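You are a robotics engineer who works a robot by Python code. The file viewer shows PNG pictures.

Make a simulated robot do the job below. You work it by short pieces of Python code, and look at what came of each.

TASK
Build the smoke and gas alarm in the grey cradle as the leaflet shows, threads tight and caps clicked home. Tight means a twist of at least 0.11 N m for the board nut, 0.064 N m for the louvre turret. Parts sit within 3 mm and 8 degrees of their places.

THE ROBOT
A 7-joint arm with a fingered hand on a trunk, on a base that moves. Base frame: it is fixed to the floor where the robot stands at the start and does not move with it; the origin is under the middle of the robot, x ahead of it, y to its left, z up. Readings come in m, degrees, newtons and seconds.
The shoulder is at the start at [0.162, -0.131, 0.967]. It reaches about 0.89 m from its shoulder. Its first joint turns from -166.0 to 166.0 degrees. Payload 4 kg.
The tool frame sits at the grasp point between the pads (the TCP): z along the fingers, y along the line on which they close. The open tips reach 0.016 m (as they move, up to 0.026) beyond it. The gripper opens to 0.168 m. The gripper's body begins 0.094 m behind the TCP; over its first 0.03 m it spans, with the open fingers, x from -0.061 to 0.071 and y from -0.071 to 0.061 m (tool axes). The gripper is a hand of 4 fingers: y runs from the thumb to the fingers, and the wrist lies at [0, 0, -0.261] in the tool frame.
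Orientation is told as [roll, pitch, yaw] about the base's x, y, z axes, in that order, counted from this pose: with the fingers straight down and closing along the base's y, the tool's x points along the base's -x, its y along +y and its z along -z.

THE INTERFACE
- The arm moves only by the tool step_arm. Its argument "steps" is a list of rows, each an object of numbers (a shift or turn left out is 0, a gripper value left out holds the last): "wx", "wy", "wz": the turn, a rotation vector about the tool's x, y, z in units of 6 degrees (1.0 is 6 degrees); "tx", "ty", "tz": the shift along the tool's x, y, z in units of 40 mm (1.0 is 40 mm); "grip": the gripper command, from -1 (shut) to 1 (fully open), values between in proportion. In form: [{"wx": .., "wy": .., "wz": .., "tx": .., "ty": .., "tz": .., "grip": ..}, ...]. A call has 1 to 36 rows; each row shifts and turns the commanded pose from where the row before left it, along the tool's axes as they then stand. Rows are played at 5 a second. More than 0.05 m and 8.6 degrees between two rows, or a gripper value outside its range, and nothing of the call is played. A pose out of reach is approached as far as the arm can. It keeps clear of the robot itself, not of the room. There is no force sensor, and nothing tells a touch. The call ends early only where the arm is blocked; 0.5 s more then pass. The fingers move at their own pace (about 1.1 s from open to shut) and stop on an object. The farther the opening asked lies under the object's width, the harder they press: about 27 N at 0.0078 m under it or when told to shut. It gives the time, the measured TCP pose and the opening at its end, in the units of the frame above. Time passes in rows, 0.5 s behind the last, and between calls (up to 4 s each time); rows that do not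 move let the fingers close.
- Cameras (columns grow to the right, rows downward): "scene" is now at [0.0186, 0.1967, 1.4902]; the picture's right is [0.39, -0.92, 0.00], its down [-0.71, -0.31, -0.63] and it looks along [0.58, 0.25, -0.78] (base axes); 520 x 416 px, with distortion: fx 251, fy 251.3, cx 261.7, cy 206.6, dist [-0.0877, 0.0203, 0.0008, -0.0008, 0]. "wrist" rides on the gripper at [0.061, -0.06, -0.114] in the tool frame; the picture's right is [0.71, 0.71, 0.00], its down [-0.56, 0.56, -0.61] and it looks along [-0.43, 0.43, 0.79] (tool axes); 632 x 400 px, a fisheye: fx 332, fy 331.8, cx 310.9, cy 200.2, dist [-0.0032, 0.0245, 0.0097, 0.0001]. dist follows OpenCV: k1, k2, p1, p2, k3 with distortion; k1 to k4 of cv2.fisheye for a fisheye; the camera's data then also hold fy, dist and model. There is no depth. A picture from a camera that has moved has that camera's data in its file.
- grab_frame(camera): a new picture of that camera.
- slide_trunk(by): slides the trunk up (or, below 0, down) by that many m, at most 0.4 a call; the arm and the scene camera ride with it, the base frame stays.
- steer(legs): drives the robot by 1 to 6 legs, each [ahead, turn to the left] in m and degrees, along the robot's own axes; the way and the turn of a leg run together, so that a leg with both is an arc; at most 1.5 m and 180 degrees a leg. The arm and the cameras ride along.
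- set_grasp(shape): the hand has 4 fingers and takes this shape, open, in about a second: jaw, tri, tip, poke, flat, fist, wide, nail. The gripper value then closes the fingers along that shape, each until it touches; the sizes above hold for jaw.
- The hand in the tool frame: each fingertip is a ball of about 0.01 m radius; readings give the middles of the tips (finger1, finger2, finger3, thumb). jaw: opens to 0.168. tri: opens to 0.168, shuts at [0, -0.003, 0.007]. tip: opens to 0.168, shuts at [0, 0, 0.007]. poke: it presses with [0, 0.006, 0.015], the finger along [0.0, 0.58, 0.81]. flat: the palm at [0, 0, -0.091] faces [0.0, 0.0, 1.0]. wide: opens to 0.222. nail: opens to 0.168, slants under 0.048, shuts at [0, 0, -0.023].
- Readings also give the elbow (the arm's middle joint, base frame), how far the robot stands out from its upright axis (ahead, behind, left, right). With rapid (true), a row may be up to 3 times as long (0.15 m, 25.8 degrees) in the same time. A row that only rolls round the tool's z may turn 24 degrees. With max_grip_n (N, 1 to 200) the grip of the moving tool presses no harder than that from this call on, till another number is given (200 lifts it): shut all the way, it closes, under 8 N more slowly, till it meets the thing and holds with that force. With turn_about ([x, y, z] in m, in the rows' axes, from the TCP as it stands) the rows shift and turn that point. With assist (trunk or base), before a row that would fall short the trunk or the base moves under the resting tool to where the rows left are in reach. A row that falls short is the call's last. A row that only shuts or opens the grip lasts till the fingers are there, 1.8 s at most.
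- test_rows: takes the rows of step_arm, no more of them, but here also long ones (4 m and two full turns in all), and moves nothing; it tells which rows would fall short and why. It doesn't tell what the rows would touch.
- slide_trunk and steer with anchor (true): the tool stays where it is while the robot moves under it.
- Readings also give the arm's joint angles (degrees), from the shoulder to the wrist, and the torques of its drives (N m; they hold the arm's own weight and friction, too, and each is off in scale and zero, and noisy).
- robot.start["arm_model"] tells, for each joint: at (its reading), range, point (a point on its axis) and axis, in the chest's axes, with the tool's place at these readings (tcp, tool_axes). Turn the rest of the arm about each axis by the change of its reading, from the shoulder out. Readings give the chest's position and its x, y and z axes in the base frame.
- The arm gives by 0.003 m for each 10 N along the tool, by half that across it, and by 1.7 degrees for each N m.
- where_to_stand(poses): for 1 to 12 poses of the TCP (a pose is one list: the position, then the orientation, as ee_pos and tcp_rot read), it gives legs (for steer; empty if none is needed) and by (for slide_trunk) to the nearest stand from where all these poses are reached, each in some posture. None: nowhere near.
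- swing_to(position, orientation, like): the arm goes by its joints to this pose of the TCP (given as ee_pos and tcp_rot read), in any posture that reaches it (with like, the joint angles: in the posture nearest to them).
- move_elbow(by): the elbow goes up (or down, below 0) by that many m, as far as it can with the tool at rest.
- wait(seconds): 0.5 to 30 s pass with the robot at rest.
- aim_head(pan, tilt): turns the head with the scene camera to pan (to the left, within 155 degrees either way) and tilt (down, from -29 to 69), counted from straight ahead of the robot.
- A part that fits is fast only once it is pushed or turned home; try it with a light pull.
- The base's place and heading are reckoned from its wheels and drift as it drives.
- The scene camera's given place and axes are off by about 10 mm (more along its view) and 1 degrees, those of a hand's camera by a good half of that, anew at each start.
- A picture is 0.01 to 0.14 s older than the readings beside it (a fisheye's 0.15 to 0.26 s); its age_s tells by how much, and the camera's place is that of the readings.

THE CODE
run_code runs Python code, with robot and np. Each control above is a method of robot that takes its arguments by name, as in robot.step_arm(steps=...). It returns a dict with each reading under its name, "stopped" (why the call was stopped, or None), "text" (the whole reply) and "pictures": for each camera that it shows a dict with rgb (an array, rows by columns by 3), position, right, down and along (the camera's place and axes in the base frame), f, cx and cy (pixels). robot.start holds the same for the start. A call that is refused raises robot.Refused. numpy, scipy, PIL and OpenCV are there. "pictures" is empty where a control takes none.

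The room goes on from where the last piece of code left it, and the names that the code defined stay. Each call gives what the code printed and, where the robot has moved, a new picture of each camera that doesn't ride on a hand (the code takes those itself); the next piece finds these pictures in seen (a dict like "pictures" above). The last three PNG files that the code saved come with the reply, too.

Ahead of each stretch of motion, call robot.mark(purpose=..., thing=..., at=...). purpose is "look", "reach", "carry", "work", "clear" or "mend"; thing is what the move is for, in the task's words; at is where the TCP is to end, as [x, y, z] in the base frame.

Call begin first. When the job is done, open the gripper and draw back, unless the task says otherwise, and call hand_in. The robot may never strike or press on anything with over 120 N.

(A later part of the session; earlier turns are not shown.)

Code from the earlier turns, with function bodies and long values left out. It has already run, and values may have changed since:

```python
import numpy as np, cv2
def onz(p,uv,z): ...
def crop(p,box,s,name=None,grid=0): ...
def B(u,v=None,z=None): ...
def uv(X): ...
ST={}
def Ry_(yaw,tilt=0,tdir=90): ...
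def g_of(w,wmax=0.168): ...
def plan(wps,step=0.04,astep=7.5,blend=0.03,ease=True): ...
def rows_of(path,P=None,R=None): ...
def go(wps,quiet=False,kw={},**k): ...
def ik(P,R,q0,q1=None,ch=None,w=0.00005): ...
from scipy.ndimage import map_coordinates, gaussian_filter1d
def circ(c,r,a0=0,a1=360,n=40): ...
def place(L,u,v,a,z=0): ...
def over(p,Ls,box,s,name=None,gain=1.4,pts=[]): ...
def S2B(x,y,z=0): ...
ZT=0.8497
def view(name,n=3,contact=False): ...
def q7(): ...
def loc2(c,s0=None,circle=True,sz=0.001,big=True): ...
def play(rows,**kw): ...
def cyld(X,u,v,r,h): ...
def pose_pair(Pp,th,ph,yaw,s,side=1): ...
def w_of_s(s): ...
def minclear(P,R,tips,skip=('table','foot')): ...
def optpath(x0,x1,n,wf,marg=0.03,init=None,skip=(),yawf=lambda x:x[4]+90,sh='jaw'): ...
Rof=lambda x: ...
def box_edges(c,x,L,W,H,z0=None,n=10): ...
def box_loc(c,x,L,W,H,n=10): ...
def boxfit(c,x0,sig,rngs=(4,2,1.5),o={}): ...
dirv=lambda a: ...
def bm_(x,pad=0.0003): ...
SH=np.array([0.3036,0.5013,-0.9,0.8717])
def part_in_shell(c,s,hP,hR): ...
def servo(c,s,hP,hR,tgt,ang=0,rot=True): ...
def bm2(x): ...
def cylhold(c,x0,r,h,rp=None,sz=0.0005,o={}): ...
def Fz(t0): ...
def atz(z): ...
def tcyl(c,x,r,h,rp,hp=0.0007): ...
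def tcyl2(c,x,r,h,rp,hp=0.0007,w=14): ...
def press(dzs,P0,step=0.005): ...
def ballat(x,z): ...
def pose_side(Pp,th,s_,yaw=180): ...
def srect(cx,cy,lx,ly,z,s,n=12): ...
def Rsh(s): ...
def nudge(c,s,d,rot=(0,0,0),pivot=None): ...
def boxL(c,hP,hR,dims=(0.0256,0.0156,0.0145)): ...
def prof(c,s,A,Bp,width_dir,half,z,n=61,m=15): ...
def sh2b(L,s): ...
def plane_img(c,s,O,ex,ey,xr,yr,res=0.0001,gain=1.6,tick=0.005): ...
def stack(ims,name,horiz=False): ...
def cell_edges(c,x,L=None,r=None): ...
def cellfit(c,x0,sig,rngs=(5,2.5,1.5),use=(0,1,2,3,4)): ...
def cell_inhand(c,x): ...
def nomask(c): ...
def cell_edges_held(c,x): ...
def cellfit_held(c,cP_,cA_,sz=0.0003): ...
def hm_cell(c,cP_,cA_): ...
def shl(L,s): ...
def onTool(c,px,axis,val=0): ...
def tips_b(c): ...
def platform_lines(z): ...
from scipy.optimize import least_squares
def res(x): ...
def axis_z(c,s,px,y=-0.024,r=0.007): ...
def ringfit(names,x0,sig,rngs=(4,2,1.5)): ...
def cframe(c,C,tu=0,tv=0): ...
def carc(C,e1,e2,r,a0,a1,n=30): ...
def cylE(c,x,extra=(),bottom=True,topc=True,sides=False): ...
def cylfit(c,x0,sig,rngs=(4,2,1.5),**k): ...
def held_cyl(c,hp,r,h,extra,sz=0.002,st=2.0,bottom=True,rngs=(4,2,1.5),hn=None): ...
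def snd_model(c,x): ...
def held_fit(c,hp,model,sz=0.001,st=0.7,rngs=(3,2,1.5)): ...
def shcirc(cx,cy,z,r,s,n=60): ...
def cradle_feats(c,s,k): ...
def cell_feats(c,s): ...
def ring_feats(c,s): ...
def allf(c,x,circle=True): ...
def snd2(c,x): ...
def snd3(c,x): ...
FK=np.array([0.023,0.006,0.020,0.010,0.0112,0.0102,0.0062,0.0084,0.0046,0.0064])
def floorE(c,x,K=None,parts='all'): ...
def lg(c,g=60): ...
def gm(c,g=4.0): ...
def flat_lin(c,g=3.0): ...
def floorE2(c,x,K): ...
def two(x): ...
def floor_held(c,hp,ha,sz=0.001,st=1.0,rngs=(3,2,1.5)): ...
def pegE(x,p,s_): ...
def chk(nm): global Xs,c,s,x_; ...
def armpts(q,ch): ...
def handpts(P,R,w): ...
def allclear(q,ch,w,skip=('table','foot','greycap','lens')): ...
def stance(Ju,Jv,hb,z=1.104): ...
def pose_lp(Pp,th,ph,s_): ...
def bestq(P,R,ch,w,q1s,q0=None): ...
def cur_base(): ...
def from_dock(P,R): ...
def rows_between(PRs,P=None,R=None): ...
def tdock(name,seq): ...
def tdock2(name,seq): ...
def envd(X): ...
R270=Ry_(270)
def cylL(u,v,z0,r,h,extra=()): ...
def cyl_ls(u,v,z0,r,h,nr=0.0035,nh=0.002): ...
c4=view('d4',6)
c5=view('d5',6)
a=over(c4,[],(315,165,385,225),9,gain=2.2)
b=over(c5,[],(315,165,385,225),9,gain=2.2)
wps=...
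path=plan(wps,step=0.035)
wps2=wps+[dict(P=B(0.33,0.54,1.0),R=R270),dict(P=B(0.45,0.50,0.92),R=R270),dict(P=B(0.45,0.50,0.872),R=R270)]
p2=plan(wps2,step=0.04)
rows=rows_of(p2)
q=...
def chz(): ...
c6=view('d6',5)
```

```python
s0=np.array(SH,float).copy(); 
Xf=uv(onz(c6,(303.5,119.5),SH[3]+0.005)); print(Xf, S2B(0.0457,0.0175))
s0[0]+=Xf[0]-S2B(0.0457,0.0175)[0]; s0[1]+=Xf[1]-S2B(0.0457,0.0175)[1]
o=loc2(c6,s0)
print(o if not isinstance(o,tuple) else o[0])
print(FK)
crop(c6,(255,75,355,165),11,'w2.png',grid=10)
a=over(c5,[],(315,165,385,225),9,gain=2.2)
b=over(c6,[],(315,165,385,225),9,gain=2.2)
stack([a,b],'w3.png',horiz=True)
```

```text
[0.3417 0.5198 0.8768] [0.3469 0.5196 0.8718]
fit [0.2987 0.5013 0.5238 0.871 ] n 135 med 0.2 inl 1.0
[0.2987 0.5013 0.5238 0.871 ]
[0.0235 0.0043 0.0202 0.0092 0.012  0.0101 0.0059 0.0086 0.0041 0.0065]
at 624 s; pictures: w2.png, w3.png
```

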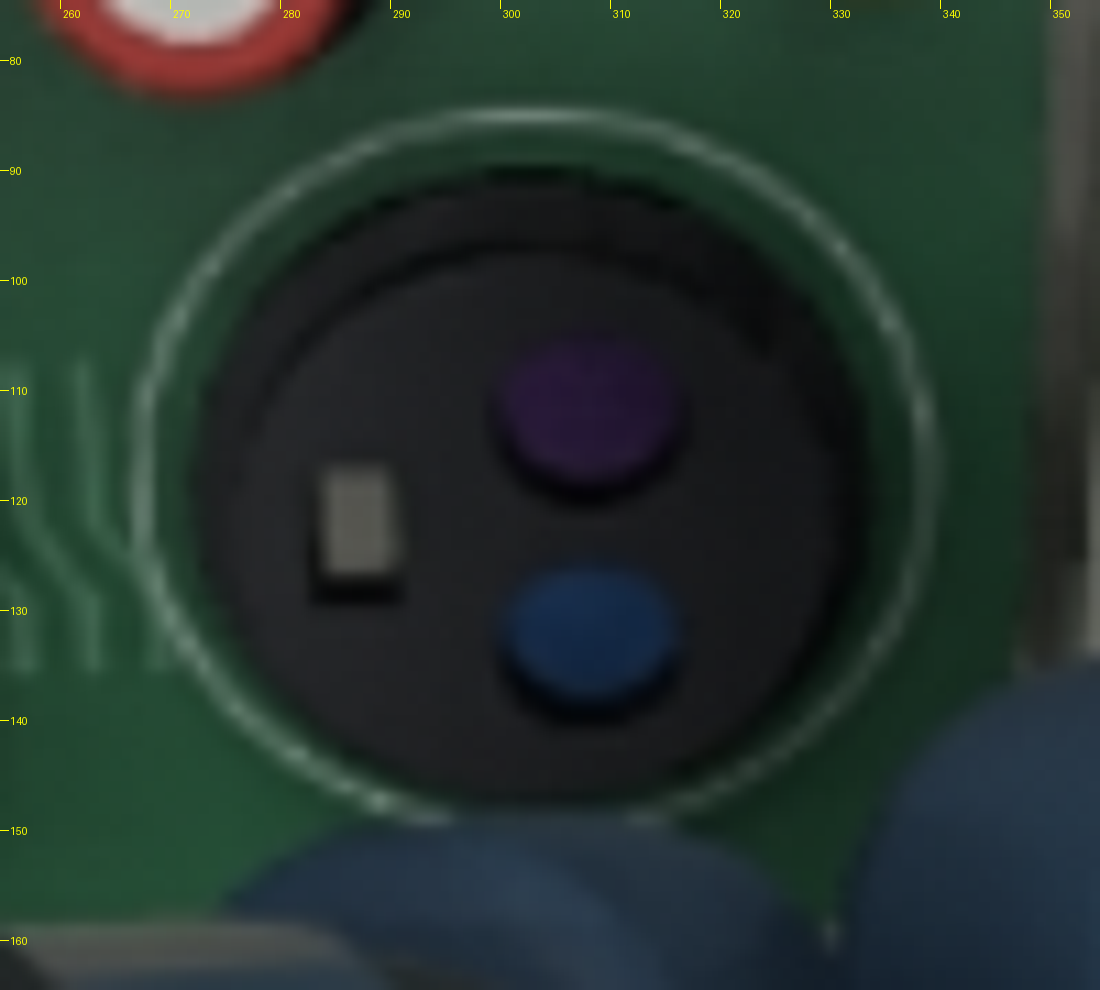

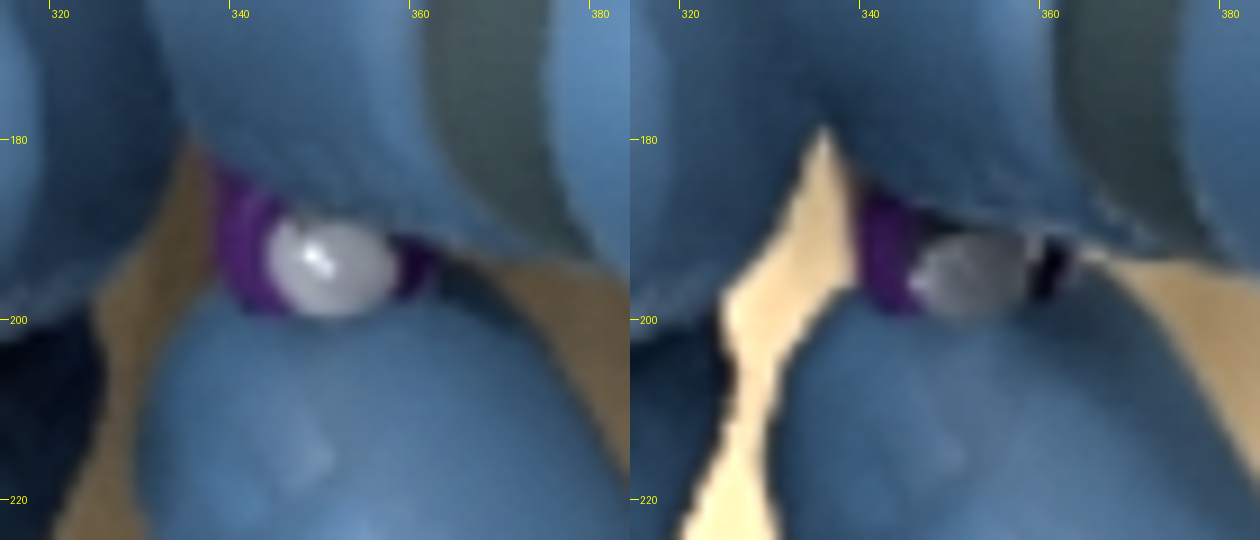

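```python
SH=np.array(o); 
robot.mark(purpose="carry",thing="purple part",at=list(map(float,B(0.47,0.50,0.870))))
go([dict(P=B(0.43,0.507,0.955),R=R270),dict(P=B(0.47,0.50,0.905),R=R270),dict(P=B(0.47,0.50,0.876),R=R270)],step=0.035,kw=dict(settle=2))
t0=np.array(ST['r']['joint torques'])
c7=view('d7',5)
print(uv(c7['tP'])); print(np.round(c7['tips'],4))
crop(c7,(0,0,632,400),2,'w.png',grid=20)
a=over(c6,[],(315,165,385,225),9,gain=2.2)
b=over(c7,[],(315,165,385,225),9,gain=2.2)
stack([a,b],'w3.png',horiz=True)
```

```text
t 626.0 uvz [0.4707 0.5002 0.8747] rot [-0.2, -0.1, -90.0] w 0.005 jaw stop None
  q [14.1, 105.5, 35.2, 96.4, 0.2, 48.4, -56.8] tq [-0.39, 0.24, -15.93, -4.43, -0.01, -0.04, 0.0] chestz 1.1055 base [0.0957 0.3656] 62.7
  err uvz mm [ 0.7  0.2 -1.3] deg [-0.21  0.07 -0.  ]
[0.4704 0.5005 0.8759]
[[ 0.0177 -0.0003  0.006 ]
 [ 0.0005  0.0176  0.0065]
 [-0.012  -0.0002  0.0067]
 [ 0.0002 -0.0068  0.0063]]
at 626 s; pictures: scene, w.png, w3.png
```

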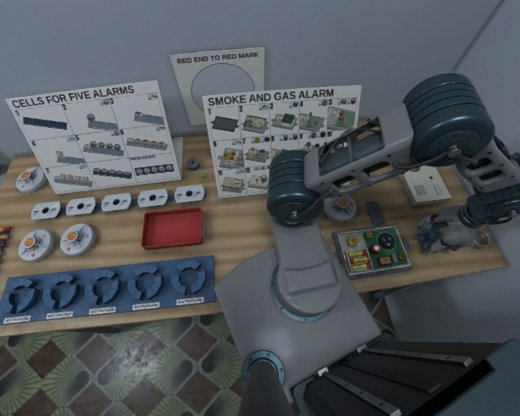

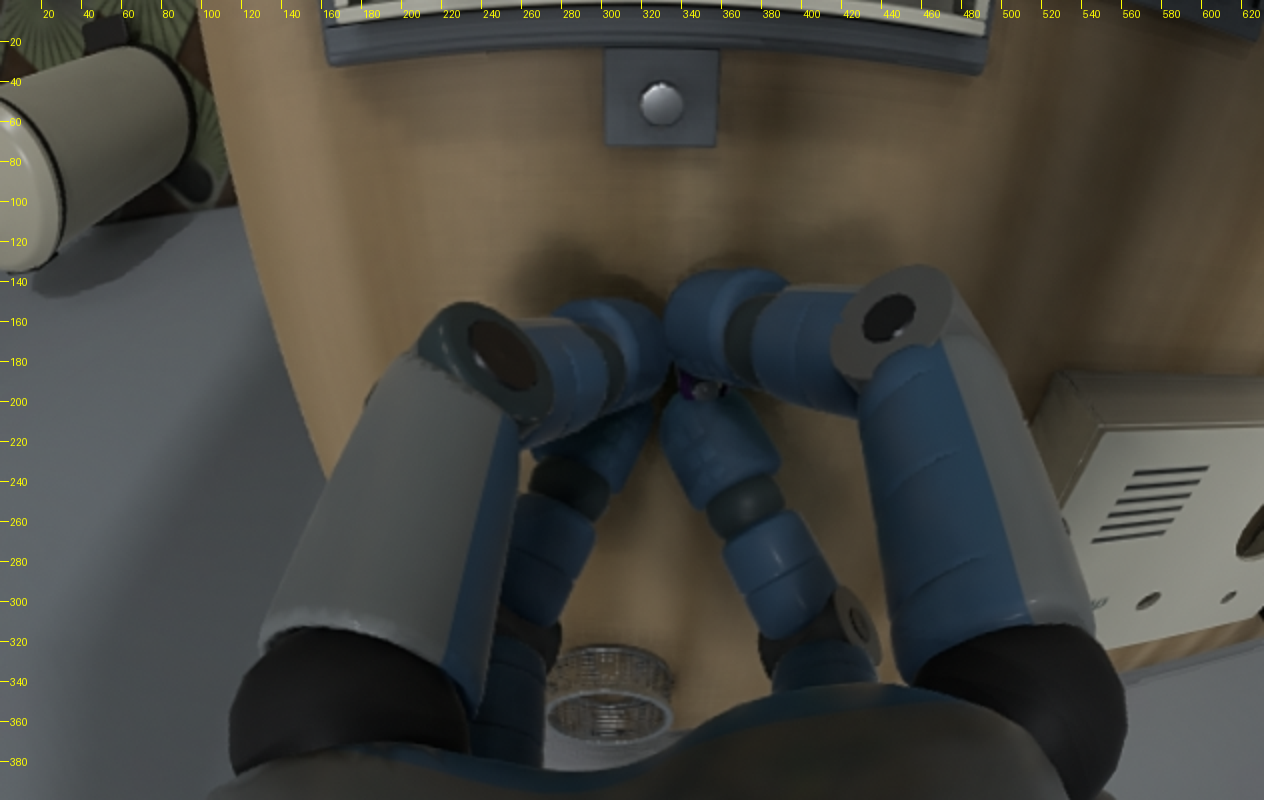

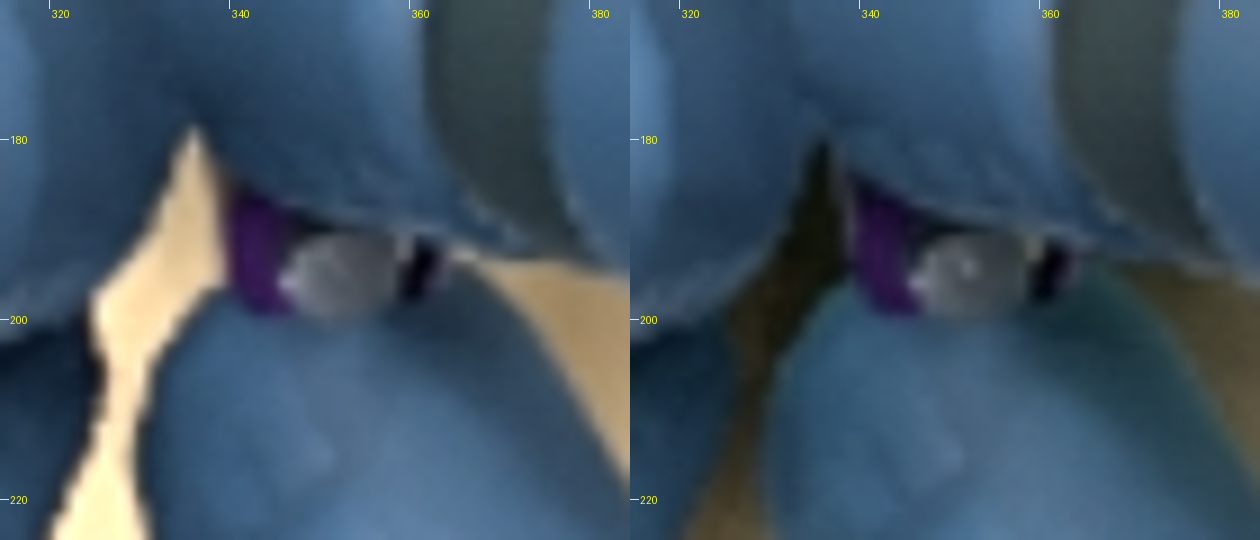

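```python
Rt=Ry_(270,15,0); print(uv(Rt[:,2]))
m=np.array([0.0091,0.0087,0.0063])
Pm=B(0.470,0.5125,ZT+0.0147)
Pt=Pm-Rt@m; print(uv(Pt))
go([dict(P=Pt+np.array([0,0,0.005]),R=Rt),dict(P=Pt,R=Rt)],step=0.004,astep=5,kw=dict(settle=2))
c8=view('d8',4)
print(uv(c8['tP']),Fz(t0))
tipsB=np.array([uv(c8['tP']+c8['tR']@t) for t in np.array(c8['tips'])]); print(np.round(tipsB,4))
a=over(c7,[],(315,165,385,225),9,gain=2.2)
b=over(c8,[],(315,165,385,225),9,gain=2.2)
stack([a,b],'w3.png',horiz=True)
```

```text
[ 0.2588 -0.     -0.9659]
[0.4686 0.4999 0.8706]
t 627.9 uvz [0.4673 0.5003 0.8697] rot [10.7, -10.4, -90.9] w 0.0051 jaw stop None
  q [4.1, 116.9, 30.0, 109.1, -3.8, 26.4, -56.0] tq [0.9, -0.32, -12.91, -4.34, 0.01, -0.19, -0.03] chestz 1.1056 base [0.0957 0.3656] 62.7
  err uvz mm [-1.3  0.4 -0.9] deg [0.08 0.12 0.09]
[0.4679 0.5005 0.8707] [-3.5  0.5  7.8]
[[0.4578 0.5125 0.8618]
 [0.4812 0.5133 0.8675]
 [0.4776 0.4919 0.8663]
 [0.4647 0.4958 0.8633]]
at 628 s; pictures: scene, w3.png
```

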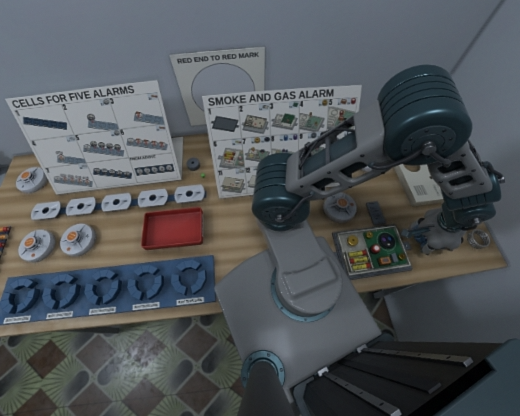

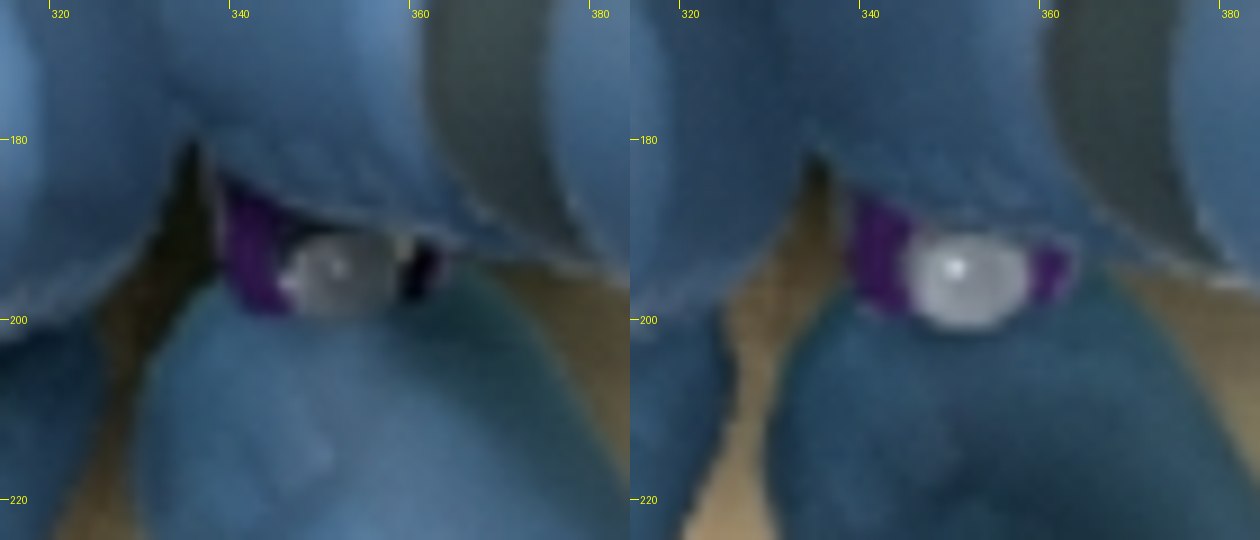

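```python
robot.mark(purpose="clear",thing="purple part",at=list(map(float,Pt+np.array([0,0,0.002]))))
g34=g_of(0.034)
go([dict(P=Pt+np.array([0,0,0.002]),R=Rt,g=g34)],kw=dict(settle=3,max_grip_n=200))
c9=view('d9',5)
print(uv(c9['tP']))
crop(c9,(0,0,632,400),2,'w.png',grid=20)
over(c9,cyl_ls(0.4695,0.5135,ZT,0.0058,0.013),(300,140,400,240),9,'w2.png',gain=2.0)
```

```text
t 630.1 uvz [0.468  0.4997 0.8728] rot [10.6, -10.4, -90.9] w 0.0339 jaw stop None
  q [4.1, 116.8, 29.7, 109.1, -3.8, 26.8, -56.0] tq [0.67, -0.29, -14.0, -4.46, -0.03, -0.07, 0.02] chestz 1.1056 base [0.0957 0.3656] 62.7
  err uvz mm [-0.6 -0.2  0.2] deg [0.02 0.19 0.07]
[0.4684 0.5003 0.8729]
at 630 s; pictures: scene, w.png, w2.png
```

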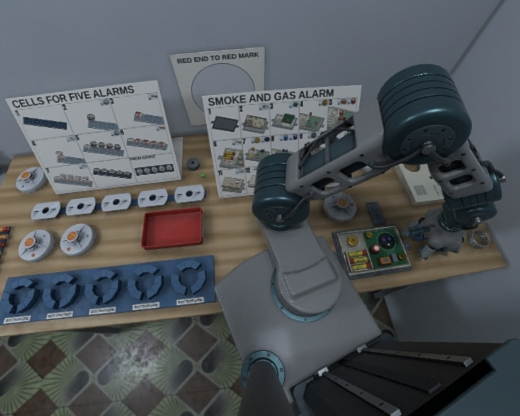

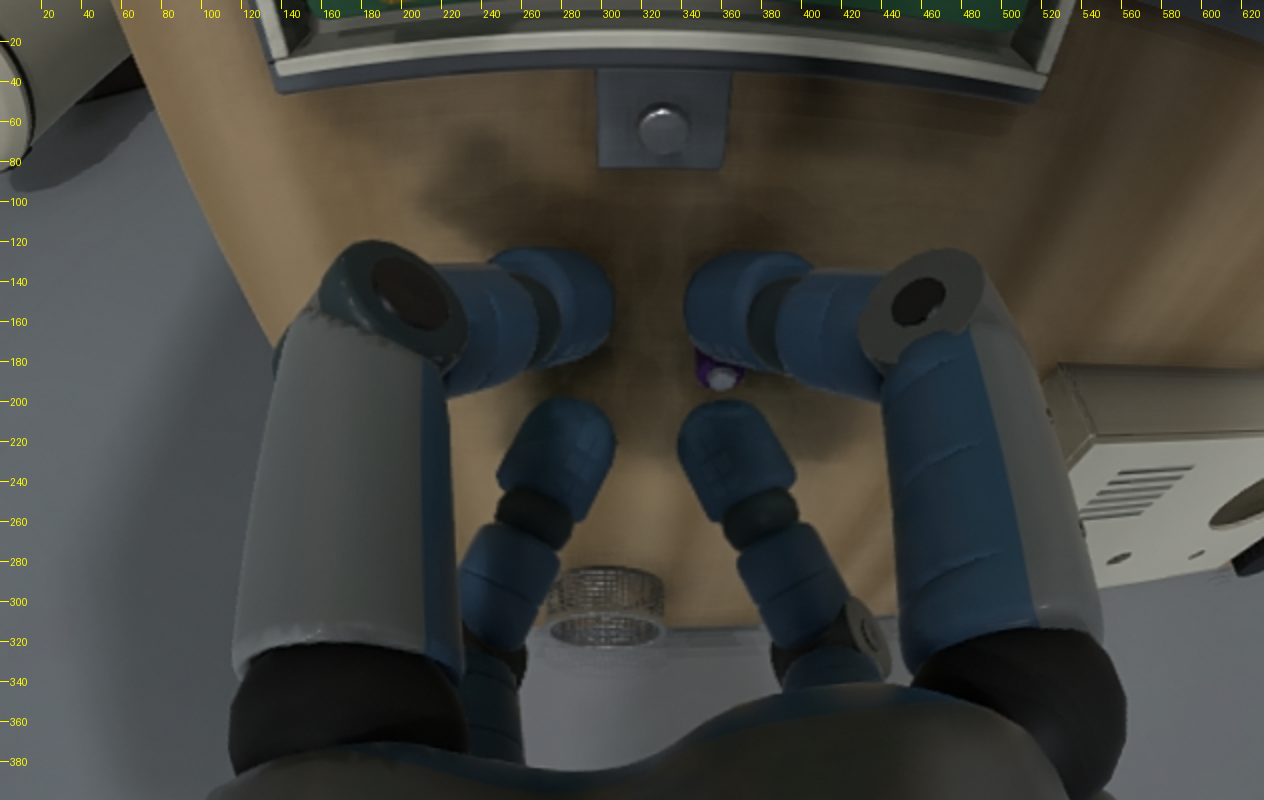

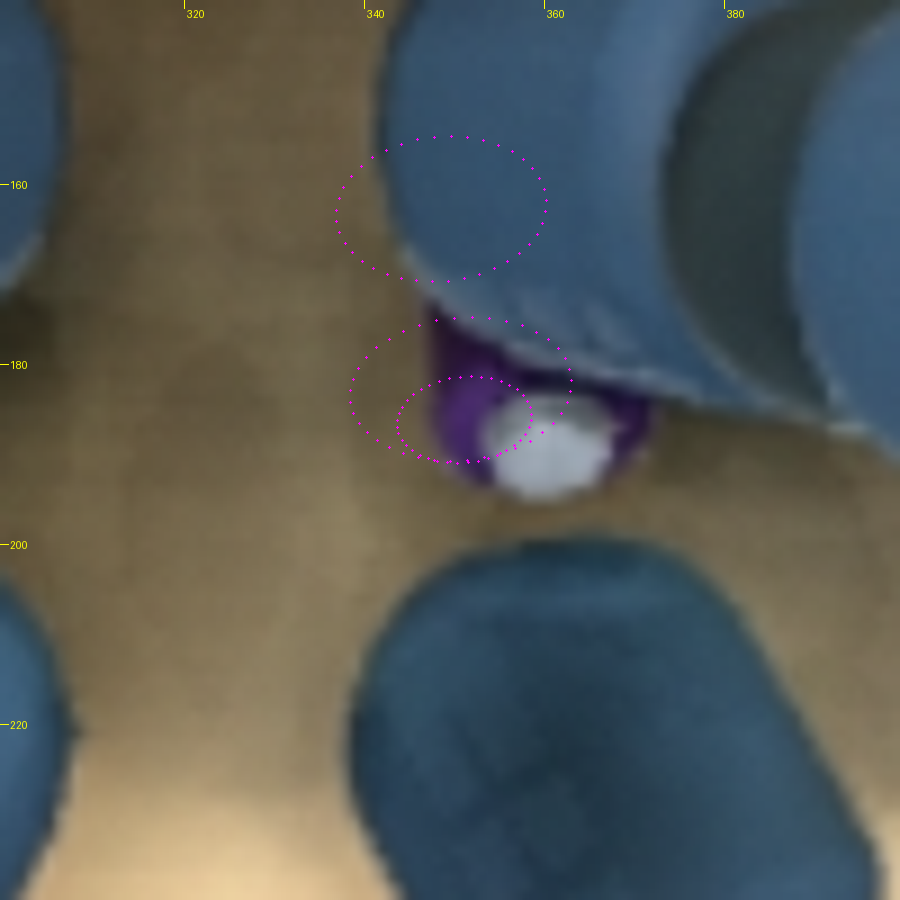

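```python
X=uv(onz(c9,(359.7,190.3),ZT+0.015)); print(X)
robot.mark(purpose="reach",thing="purple part",at=list(map(float,B(X[0]+0.0158,X[1],0.869))))
Pn=B(X[0]+0.0158,X[1],0.8735)
go([dict(P=Pt+np.array([0,0,0.022]),R=Ry_(270,9,0)),dict(P=Pn+np.array([0,0,0.02]),R=R270),dict(P=Pn,R=R270)],step=0.012,blend=0.01,kw=dict(settle=2))
t0=np.array(ST['r']['joint torques'])
c10=view('d10',6)
print(uv(c10['tP']))
tipsB=np.array([uv(c10['tP']+c10['tR']@t) for t in np.array(c10['tips'])]); print(np.round(tipsB,4))
over(c10,cyl_ls(X[0],X[1],ZT,0.0058,0.013),(275,105,375,205),9,'w2.png',gain=2.0)
```

```text
[0.4725 0.5179 0.8647]
t 632.2 uvz [0.4878 0.5177 0.8737] rot [-0.1, 0.2, -90.0] w 0.0326 jaw stop None
  q [15.8, 101.2, 37.0, 93.7, 0.1, 49.4, -54.1] tq [-0.44, 0.12, -16.14, -4.63, 0.01, 0.0, -0.01] chestz 1.1055 base [0.0957 0.3656] 62.7
  err uvz mm [-0.5 -0.2  0.2] deg [0.07 0.21 0.  ]
[0.4879 0.5181 0.8739]
[[0.4694 0.5366 0.867 ]
 [0.5067 0.5362 0.8661]
 [0.5067 0.4995 0.8669]
 [0.4704 0.5    0.8674]]
at 632 s; pictures: scene, w2.png
```

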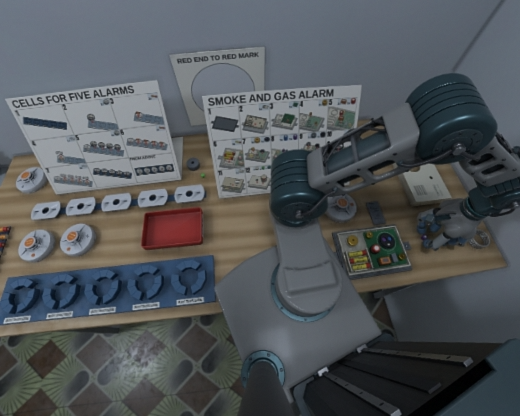

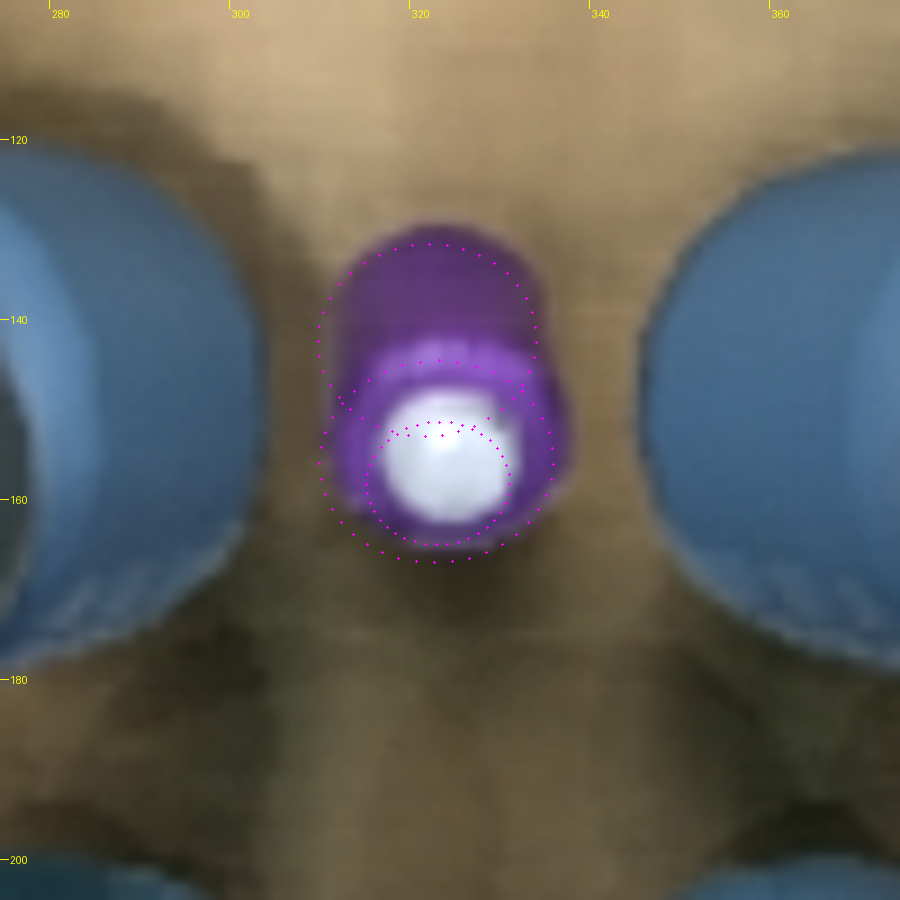

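```python
xo=cylfit(c10,[0.4715,0.5184,ZT,0.0057,0.013],[0.002,0.002,1e-5,0.001,0.001])
print(xo if not isinstance(xo,tuple) else xo[0])
xo=xo[0] if isinstance(xo,tuple) else xo
PR,PH_=xo[3],xo[4]
Pn2=B(xo[0]+0.0160,xo[1],0.8685)
go([dict(P=Pn2,R=R270)],kw=dict(settle=1))
r=play([dict(grip=-1),dict(grip=-1),dict(grip=-1)],max_grip_n=5)
c11=view('d11',6)
print(uv(c11['tP']), 'Fz',Fz(t0))
print(np.round(c11['tips'],4))
tipsB=np.array([uv(c11['tP']+c11['tR']@t) for t in np.array(c11['tips'])]); print(np.round(tipsB,4))
over(c11,cyl_ls(xo[0],xo[1],ZT,PR,PH_),(275,105,375,205),9,'w2.png',gain=2.0)
```

```text
fit [0.4706 0.5185 0.8497 0.0051 0.0129] n 76 med 0.23 inl 0.93
[0.4706 0.5185 0.8497 0.0051 0.0129]
t 633.1 uvz [0.4861 0.5177 0.8682] rot [-0.1, 0.1, -90.0] w 0.0326 jaw stop None
  q [15.5, 101.4, 37.5, 94.2, 0.1, 48.4, -54.1] tq [-0.11, -0.38, -15.25, -4.27, 0.07, 0.21, -0.02] chestz 1.1056 base [0.0957 0.3656] 62.7
  err uvz mm [-0.5 -0.8 -0.3] deg [-0.    0.14  0.  ]
t 634.2 q7 -54.1 P [0.4862 0.5177 0.8683] err [-0.4 -0.7 -0.2] tq [-0.19, 0.36, -14.85, -3.83, 0.02, 0.14, 0.0] tips [[22, 0, 7], [0, 12, 7], [-12, 0, 7], [0, -21, 7]]
[0.4861 0.5188 0.8688] Fz [0.5 0.2 2.7]
[[ 0.0215  0.0001  0.0073]
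 [-0.0004  0.0115  0.0074]
 [-0.0116 -0.0003  0.0074]
 [ 0.0003 -0.0207  0.007 ]]
[[0.471  0.534  0.8615]
 [0.4945 0.5266 0.8614]
 [0.4941 0.5103 0.8614]
 [0.4712 0.5043 0.8618]]
at 634 s; pictures: scene, w2.png
```

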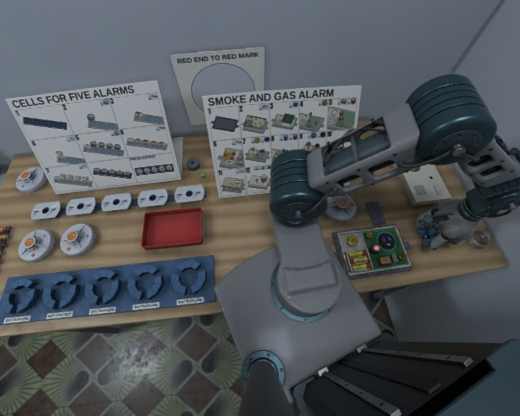

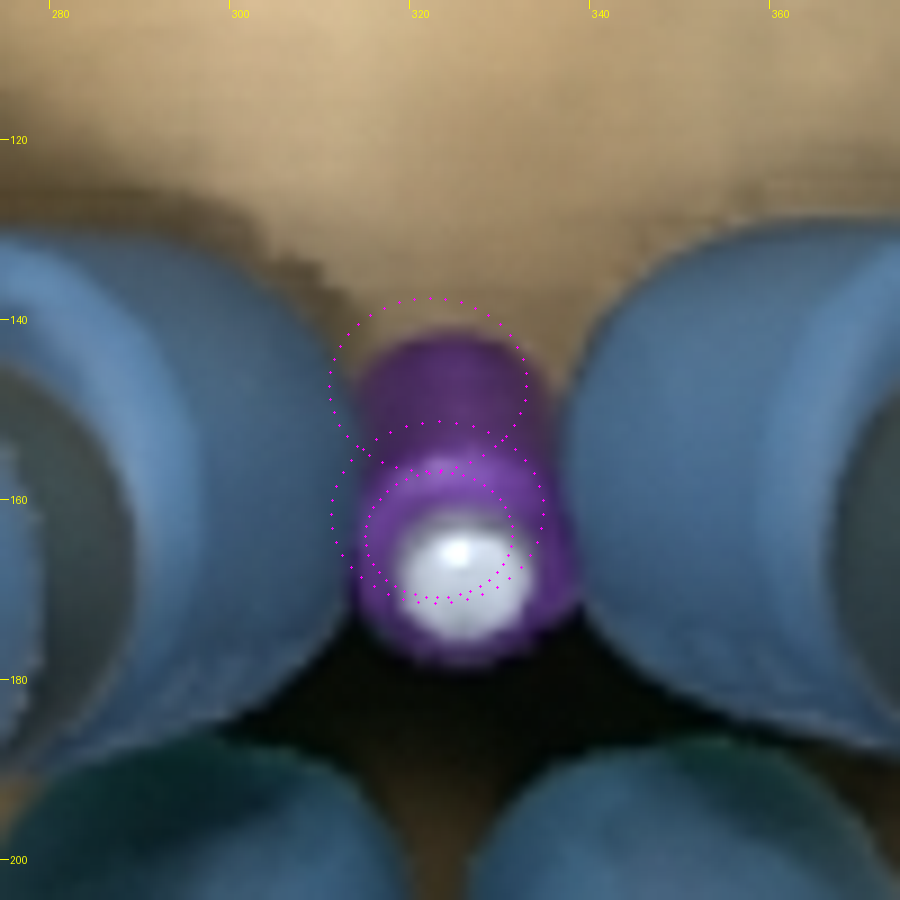

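```python
SK1=np.array([0.0457-0.0086,0.0175+0.0041]); SK2=np.array([0.0457+0.0086,0.0175+0.0041])
S1b=S2B(SK1[0],SK1[1],0.0073); print(S1b)
robot.mark(purpose="carry",thing="purple part",at=list(map(float,B(S1b[0]+0.0135,S1b[1],S1b[2]+0.018))))
go([dict(P=Pn2+np.array([0,0,0.018]),R=R270)],step=0.006,kw=dict(settle=2))
c12=view('d12',6)
print(np.round(c12['tips'],4))
a=over(c11,[],(290,125,360,195),9,gain=2.0)
b=over(c12,[],(290,125,360,195),9,gain=2.0)
stack([a,b],'w3.png',horiz=True)
```

```text
[0.3356 0.5232 0.8783]
t 635.8 uvz [0.4865 0.5193 0.8858] rot [-0.1, 0.2, -90.0] w 0.0143 jaw stop None
  q [15.7, 101.1, 35.2, 94.0, 0.1, 50.9, -54.0] tq [0.04, -0.2, -15.12, -4.83, 0.02, 0.03, -0.01] chestz 1.1055 base [0.0957 0.3656] 62.7
  err uvz mm [-0.1  0.8 -0.7] deg [0.07 0.21 0.  ]
[[ 0.0191  0.0003  0.0053]
 [-0.0002  0.0103  0.0072]
 [-0.01   -0.0005  0.0075]
 [ 0.0002 -0.0177  0.0057]]
at 636 s; pictures: scene, w3.png
```

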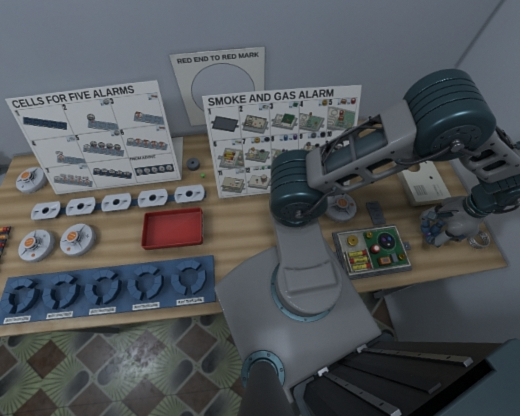

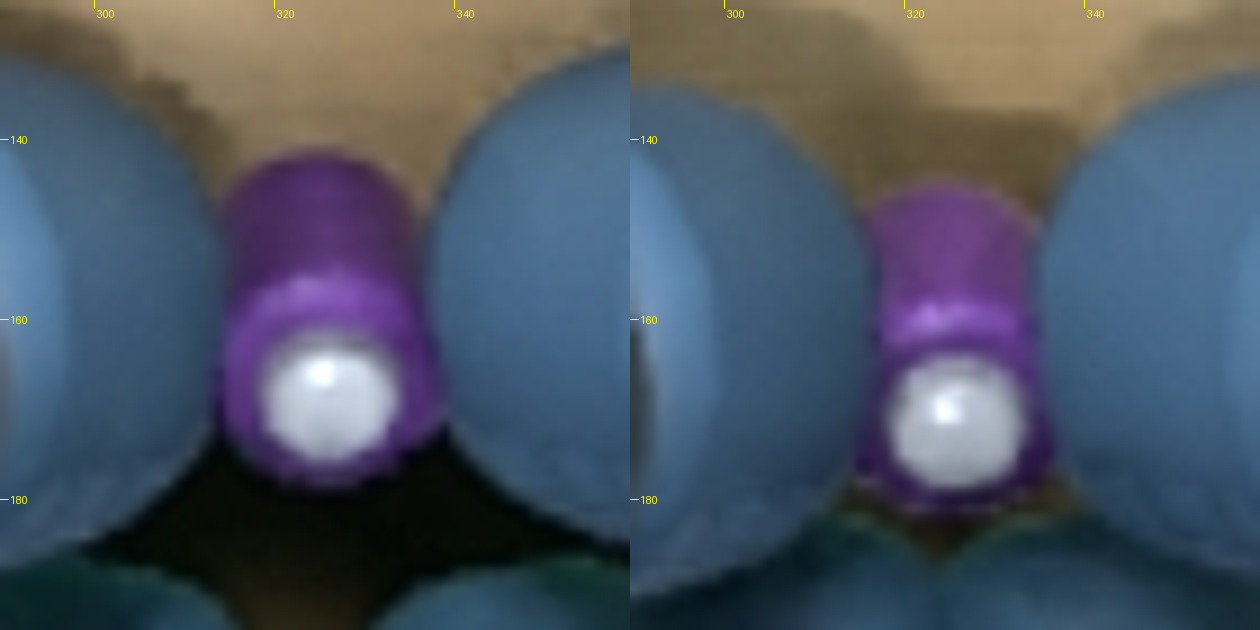

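```python
Ph=B(S1b[0]+0.0135,S1b[1],0.9055)
go([dict(P=B(0.47,0.519,0.916),R=R270),dict(P=B(0.38,0.522,0.918),R=R270),dict(P=Ph,R=R270)],step=0.03,kw=dict(settle=2))
t0=np.array(ST['r']['joint torques'])
c13=view('d13',8)
print(uv(c13['tP']),np.round(c13['tips'],4))
s=loc2(c13,SH)
crop(c13,(0,0,632,400),2,'w.png',grid=20)
over(c13,[shcirc(SK1[0],SK1[1],0.0073,0.0065,s),shcirc(SK2[0],SK2[1],0.0073,0.0065,s),shcirc(0.0457,0.0175,0.0073,0.0202,s),shcirc(0.0457,0.0175,0.0024,0.0235,s)],(265,95,385,195),9,'w2.png',gain=2.5)
```

```text
t 637.9 uvz [0.3489 0.5238 0.9049] rot [-0.1, 0.1, -90.0] w 0.0143 jaw stop None
  q [-0.1, 117.2, 16.0, 120.4, 0.0, 43.7, -54.2] tq [0.2, -0.03, -10.84, -4.15, 0.13, -0.02, -0.03] chestz 1.1055 base [0.0957 0.3656] 62.7
  err uvz mm [-0.3  0.6 -0.6] deg [-0.    0.14  0.  ]
[0.3485 0.5236 0.9059] [[ 0.0191  0.0003  0.0053]
 [-0.0002  0.0103  0.0072]
 [-0.01   -0.0005  0.0075]
 [ 0.0002 -0.0177  0.0057]]
fit [0.2996 0.5006 0.5541 0.872 ] n 57 med 0.24 inl 1.0
at 638 s; pictures: scene, w.png, w2.png
```

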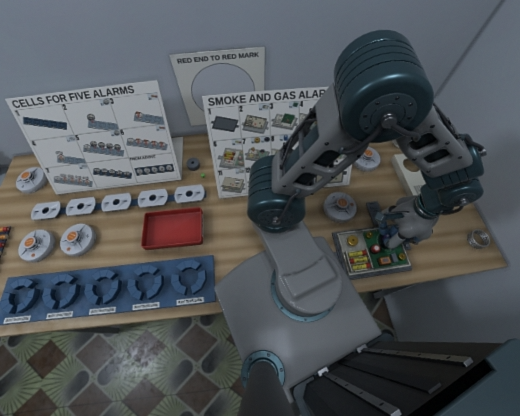

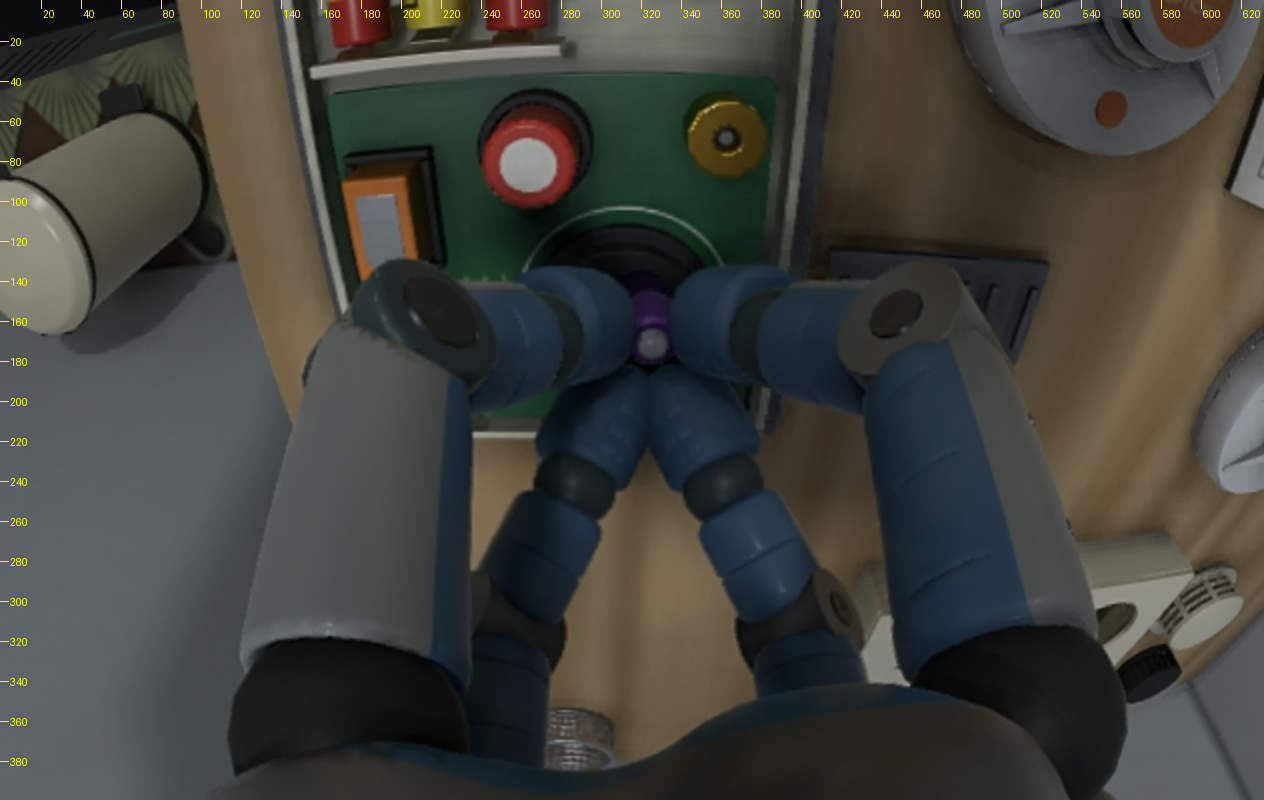

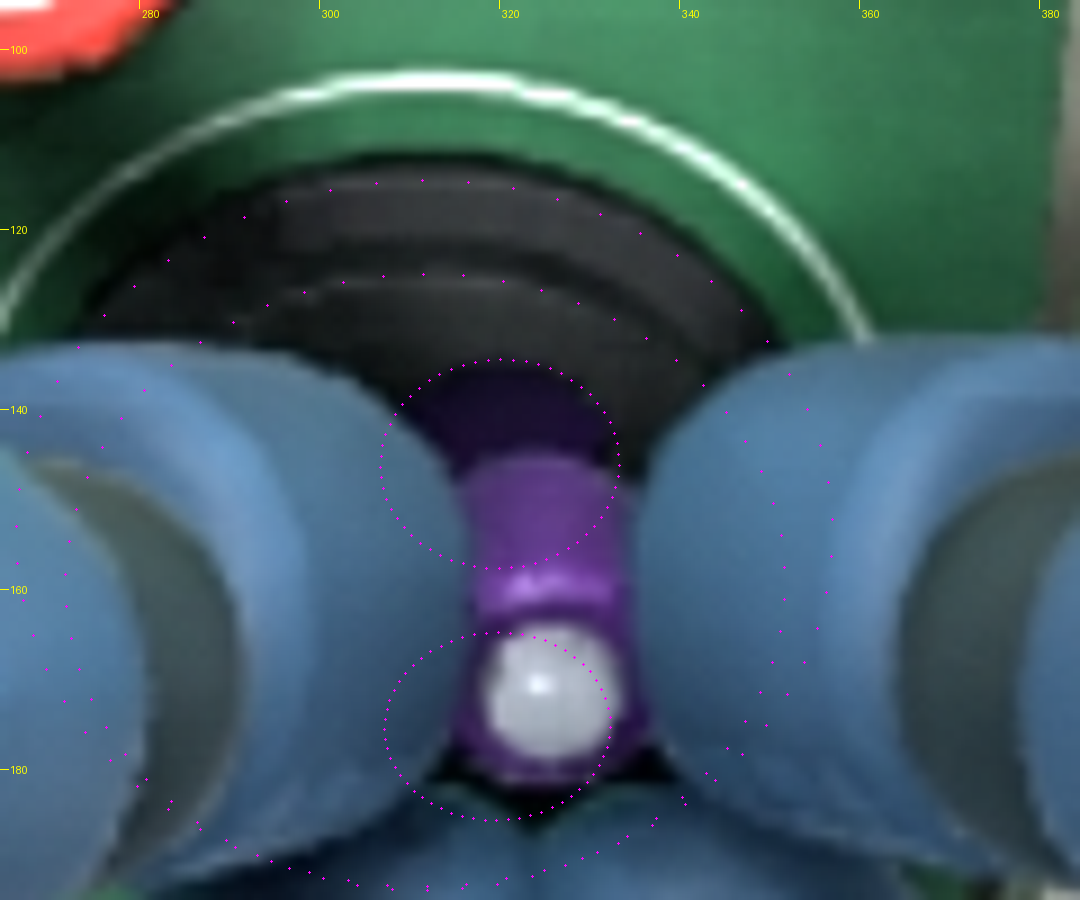

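```python
def edge_arc(c,x0,x1,y0,y1,chan,sign):
    # strongest vertical edge per column, subpixel
    I=c['rgb'].astype(float)
    f=chan(I); out=[]
    for x in range(x0,x1+1):
        col=gaussian_filter1d(f[y0:y1+1,x-1:x+2].mean(1),0.6)
        g=np.gradient(col)*sign
        k=int(np.argmax(g[1:-1]))+1
        d=(g[k-1]-g[k+1])/(2*(g[k-1]-2*g[k]+g[k+1])+1e-9)
        out.append((x,y0+k+d,g[k]))
    return np.array(out)
def circfit(c,pts,z,R=None):
    X=np.array([uv(onz(c,p[:2],z))[:2] for p in pts])
    def f(x): return np.hypot(X[:,0]-x[0],X[:,1]-x[1])-(R if R else x[2])
    x0=list(X.mean(0)+np.array([0.005,0]))+([] if R else [0.006])
    o=least_squares(f,x0,loss='soft_l1',f_scale=0.0002)
    return o.x,np.std(f(o.x))
lum=lambda I:I.mean(2)
pur=lambda I:(I[...,0]+I[...,2])/2-I[...,1]
grn=lambda I:I[...,1]
e10=edge_arc(c10,314,332,125,140,grn,-1); print(circfit(c10,e10,ZT),circfit(c10,e10,ZT,0.0056))
eb=edge_arc(c13,317,332,141,152,lum,1)
es=edge_arc(c13,312,329,131,142,grn,-1)
print(np.round(eb[:,1],1)); print(np.round(es[:,1],1))
zb=uv(c13['tP'])[2]-0.018
pb_,sd=circfit(c13,eb,zb,0.0056); print('part',pb_,sd,zb)
sk_,sd=circfit(c13,es,s[3]+0.0073,0.0065); print('sock',sk_,sd, circfit(c13,es,s[3]+0.0073))
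print('model sock',place(np.array([[SK1[0],SK1[1],0.0073]]),*s))
over(c13,[circ(np.array([pb_[0],pb_[1],zb]),0.0056),circ(np.array([pb_[0],pb_[1],zb+0.013]),0.0056),circ(np.array([pb_[0],pb_[1],zb+0.0145]),0.0033),circ(np.array([sk_[0],sk_[1],s[3]+0.0073]),0.0065)],(295,120,355,190),14,'w2.png',gain=3)
```

```text
(array([0.4713, 0.5185, 0.0057]), np.float64(5.2830801001665916e-05)) (array([0.4712, 0.5185]), np.float64(5.538678975320945e-05))
[146.9 146.1 145.5 145.2 145.1 144.9 144.8 144.8 144.8 144.9 145.  145.2
 145.6 146.3 146.6 146.8]
[136.6 136.1 135.5 135.1 134.9 134.8 134.7 134.6 134.6 134.7 134.8 134.9
 134.9 135.1 135.6 136.1 136.3 136.2]
part [0.3366 0.5242] 7.056503920045979e-05 0.8878795135975004
sock [0.3365 0.5226] 0.00014420739224537053 (array([0.3385, 0.5226, 0.0085]), np.float64(8.36954738076911e-05))
model sock [[0.3365 0.5226 0.8793]]
at 638 s; pictures: w2.png
```

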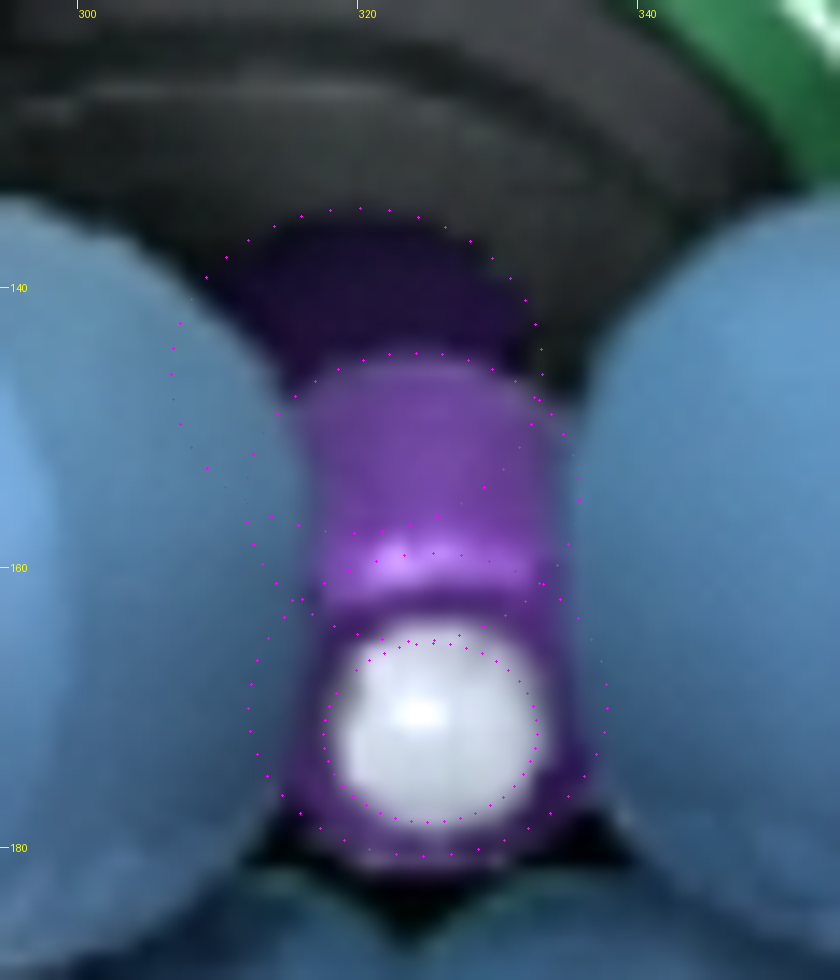

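```python
def meas_part(name,zoff,sk,chan_b=lum,sgn_b=1,yb=(141,152),show=True):
    c=view(name,8)
    s_=loc2(c,SH)
    zb=uv(c['tP'])[2]-zoff
    eb=edge_arc(c,317,332,yb[0],yb[1],chan_b,sgn_b)
    pb,sd=circfit(c,eb,zb,0.0056)
    skm=place(np.array([[sk[0],sk[1],0.0073]]),*s_)[0]
    print('part',np.round(pb,4),round(sd*1e3,2),'z',round(zb,4),'sock',np.round(skm,4),'d mm',np.round((skm-np.r_[pb,zb])*1e3,1))
    over(c,[circ(np.array([pb[0],pb[1],zb]),0.0056),circ(np.array([pb[0],pb[1],zb+0.013]),0.0056),circ(skm,0.0065),shcirc(0.0457,0.0175,0.0073,0.0202,s_)],(290,115,360,190),13,'w2.png',gain=3)
    return c,s_,np.r_[pb,zb],skm
Pc=ST['P']+B(-0.0001,-0.0016,-0.0068)
go([dict(P=Pc,R=R270)],step=0.004,kw=dict(settle=2))
c14,s14,pb,skm=meas_part('d14',0.018,SK1); print(Fz(t0))
```

```text
t 639.0 uvz [0.3476 0.5235 0.897 ] rot [0.0, 0.1, -90.0] w 0.0144 jaw stop None
  q [-2.8, 119.4, 18.6, 118.5, 0.0, 42.9, -53.7] tq [0.41, -0.15, -11.39, -3.94, 0.08, 0.09, -0.02] chestz 1.106 base [0.0957 0.3656] 62.7
  err uvz mm [-1.2  1.3 -1.1] deg [0.07 0.07 0.  ]
fit [0.2979 0.5011 0.5149 0.8714] n 53 med 0.23 inl 1.0
part [0.3366 0.5238] 0.06 z 0.8799 sock [0.3348 0.523  0.8787] d mm [-1.8 -0.8 -1.2]
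[ 0.6 -0.2 -1.1]
at 639 s; pictures: scene, w2.png
```

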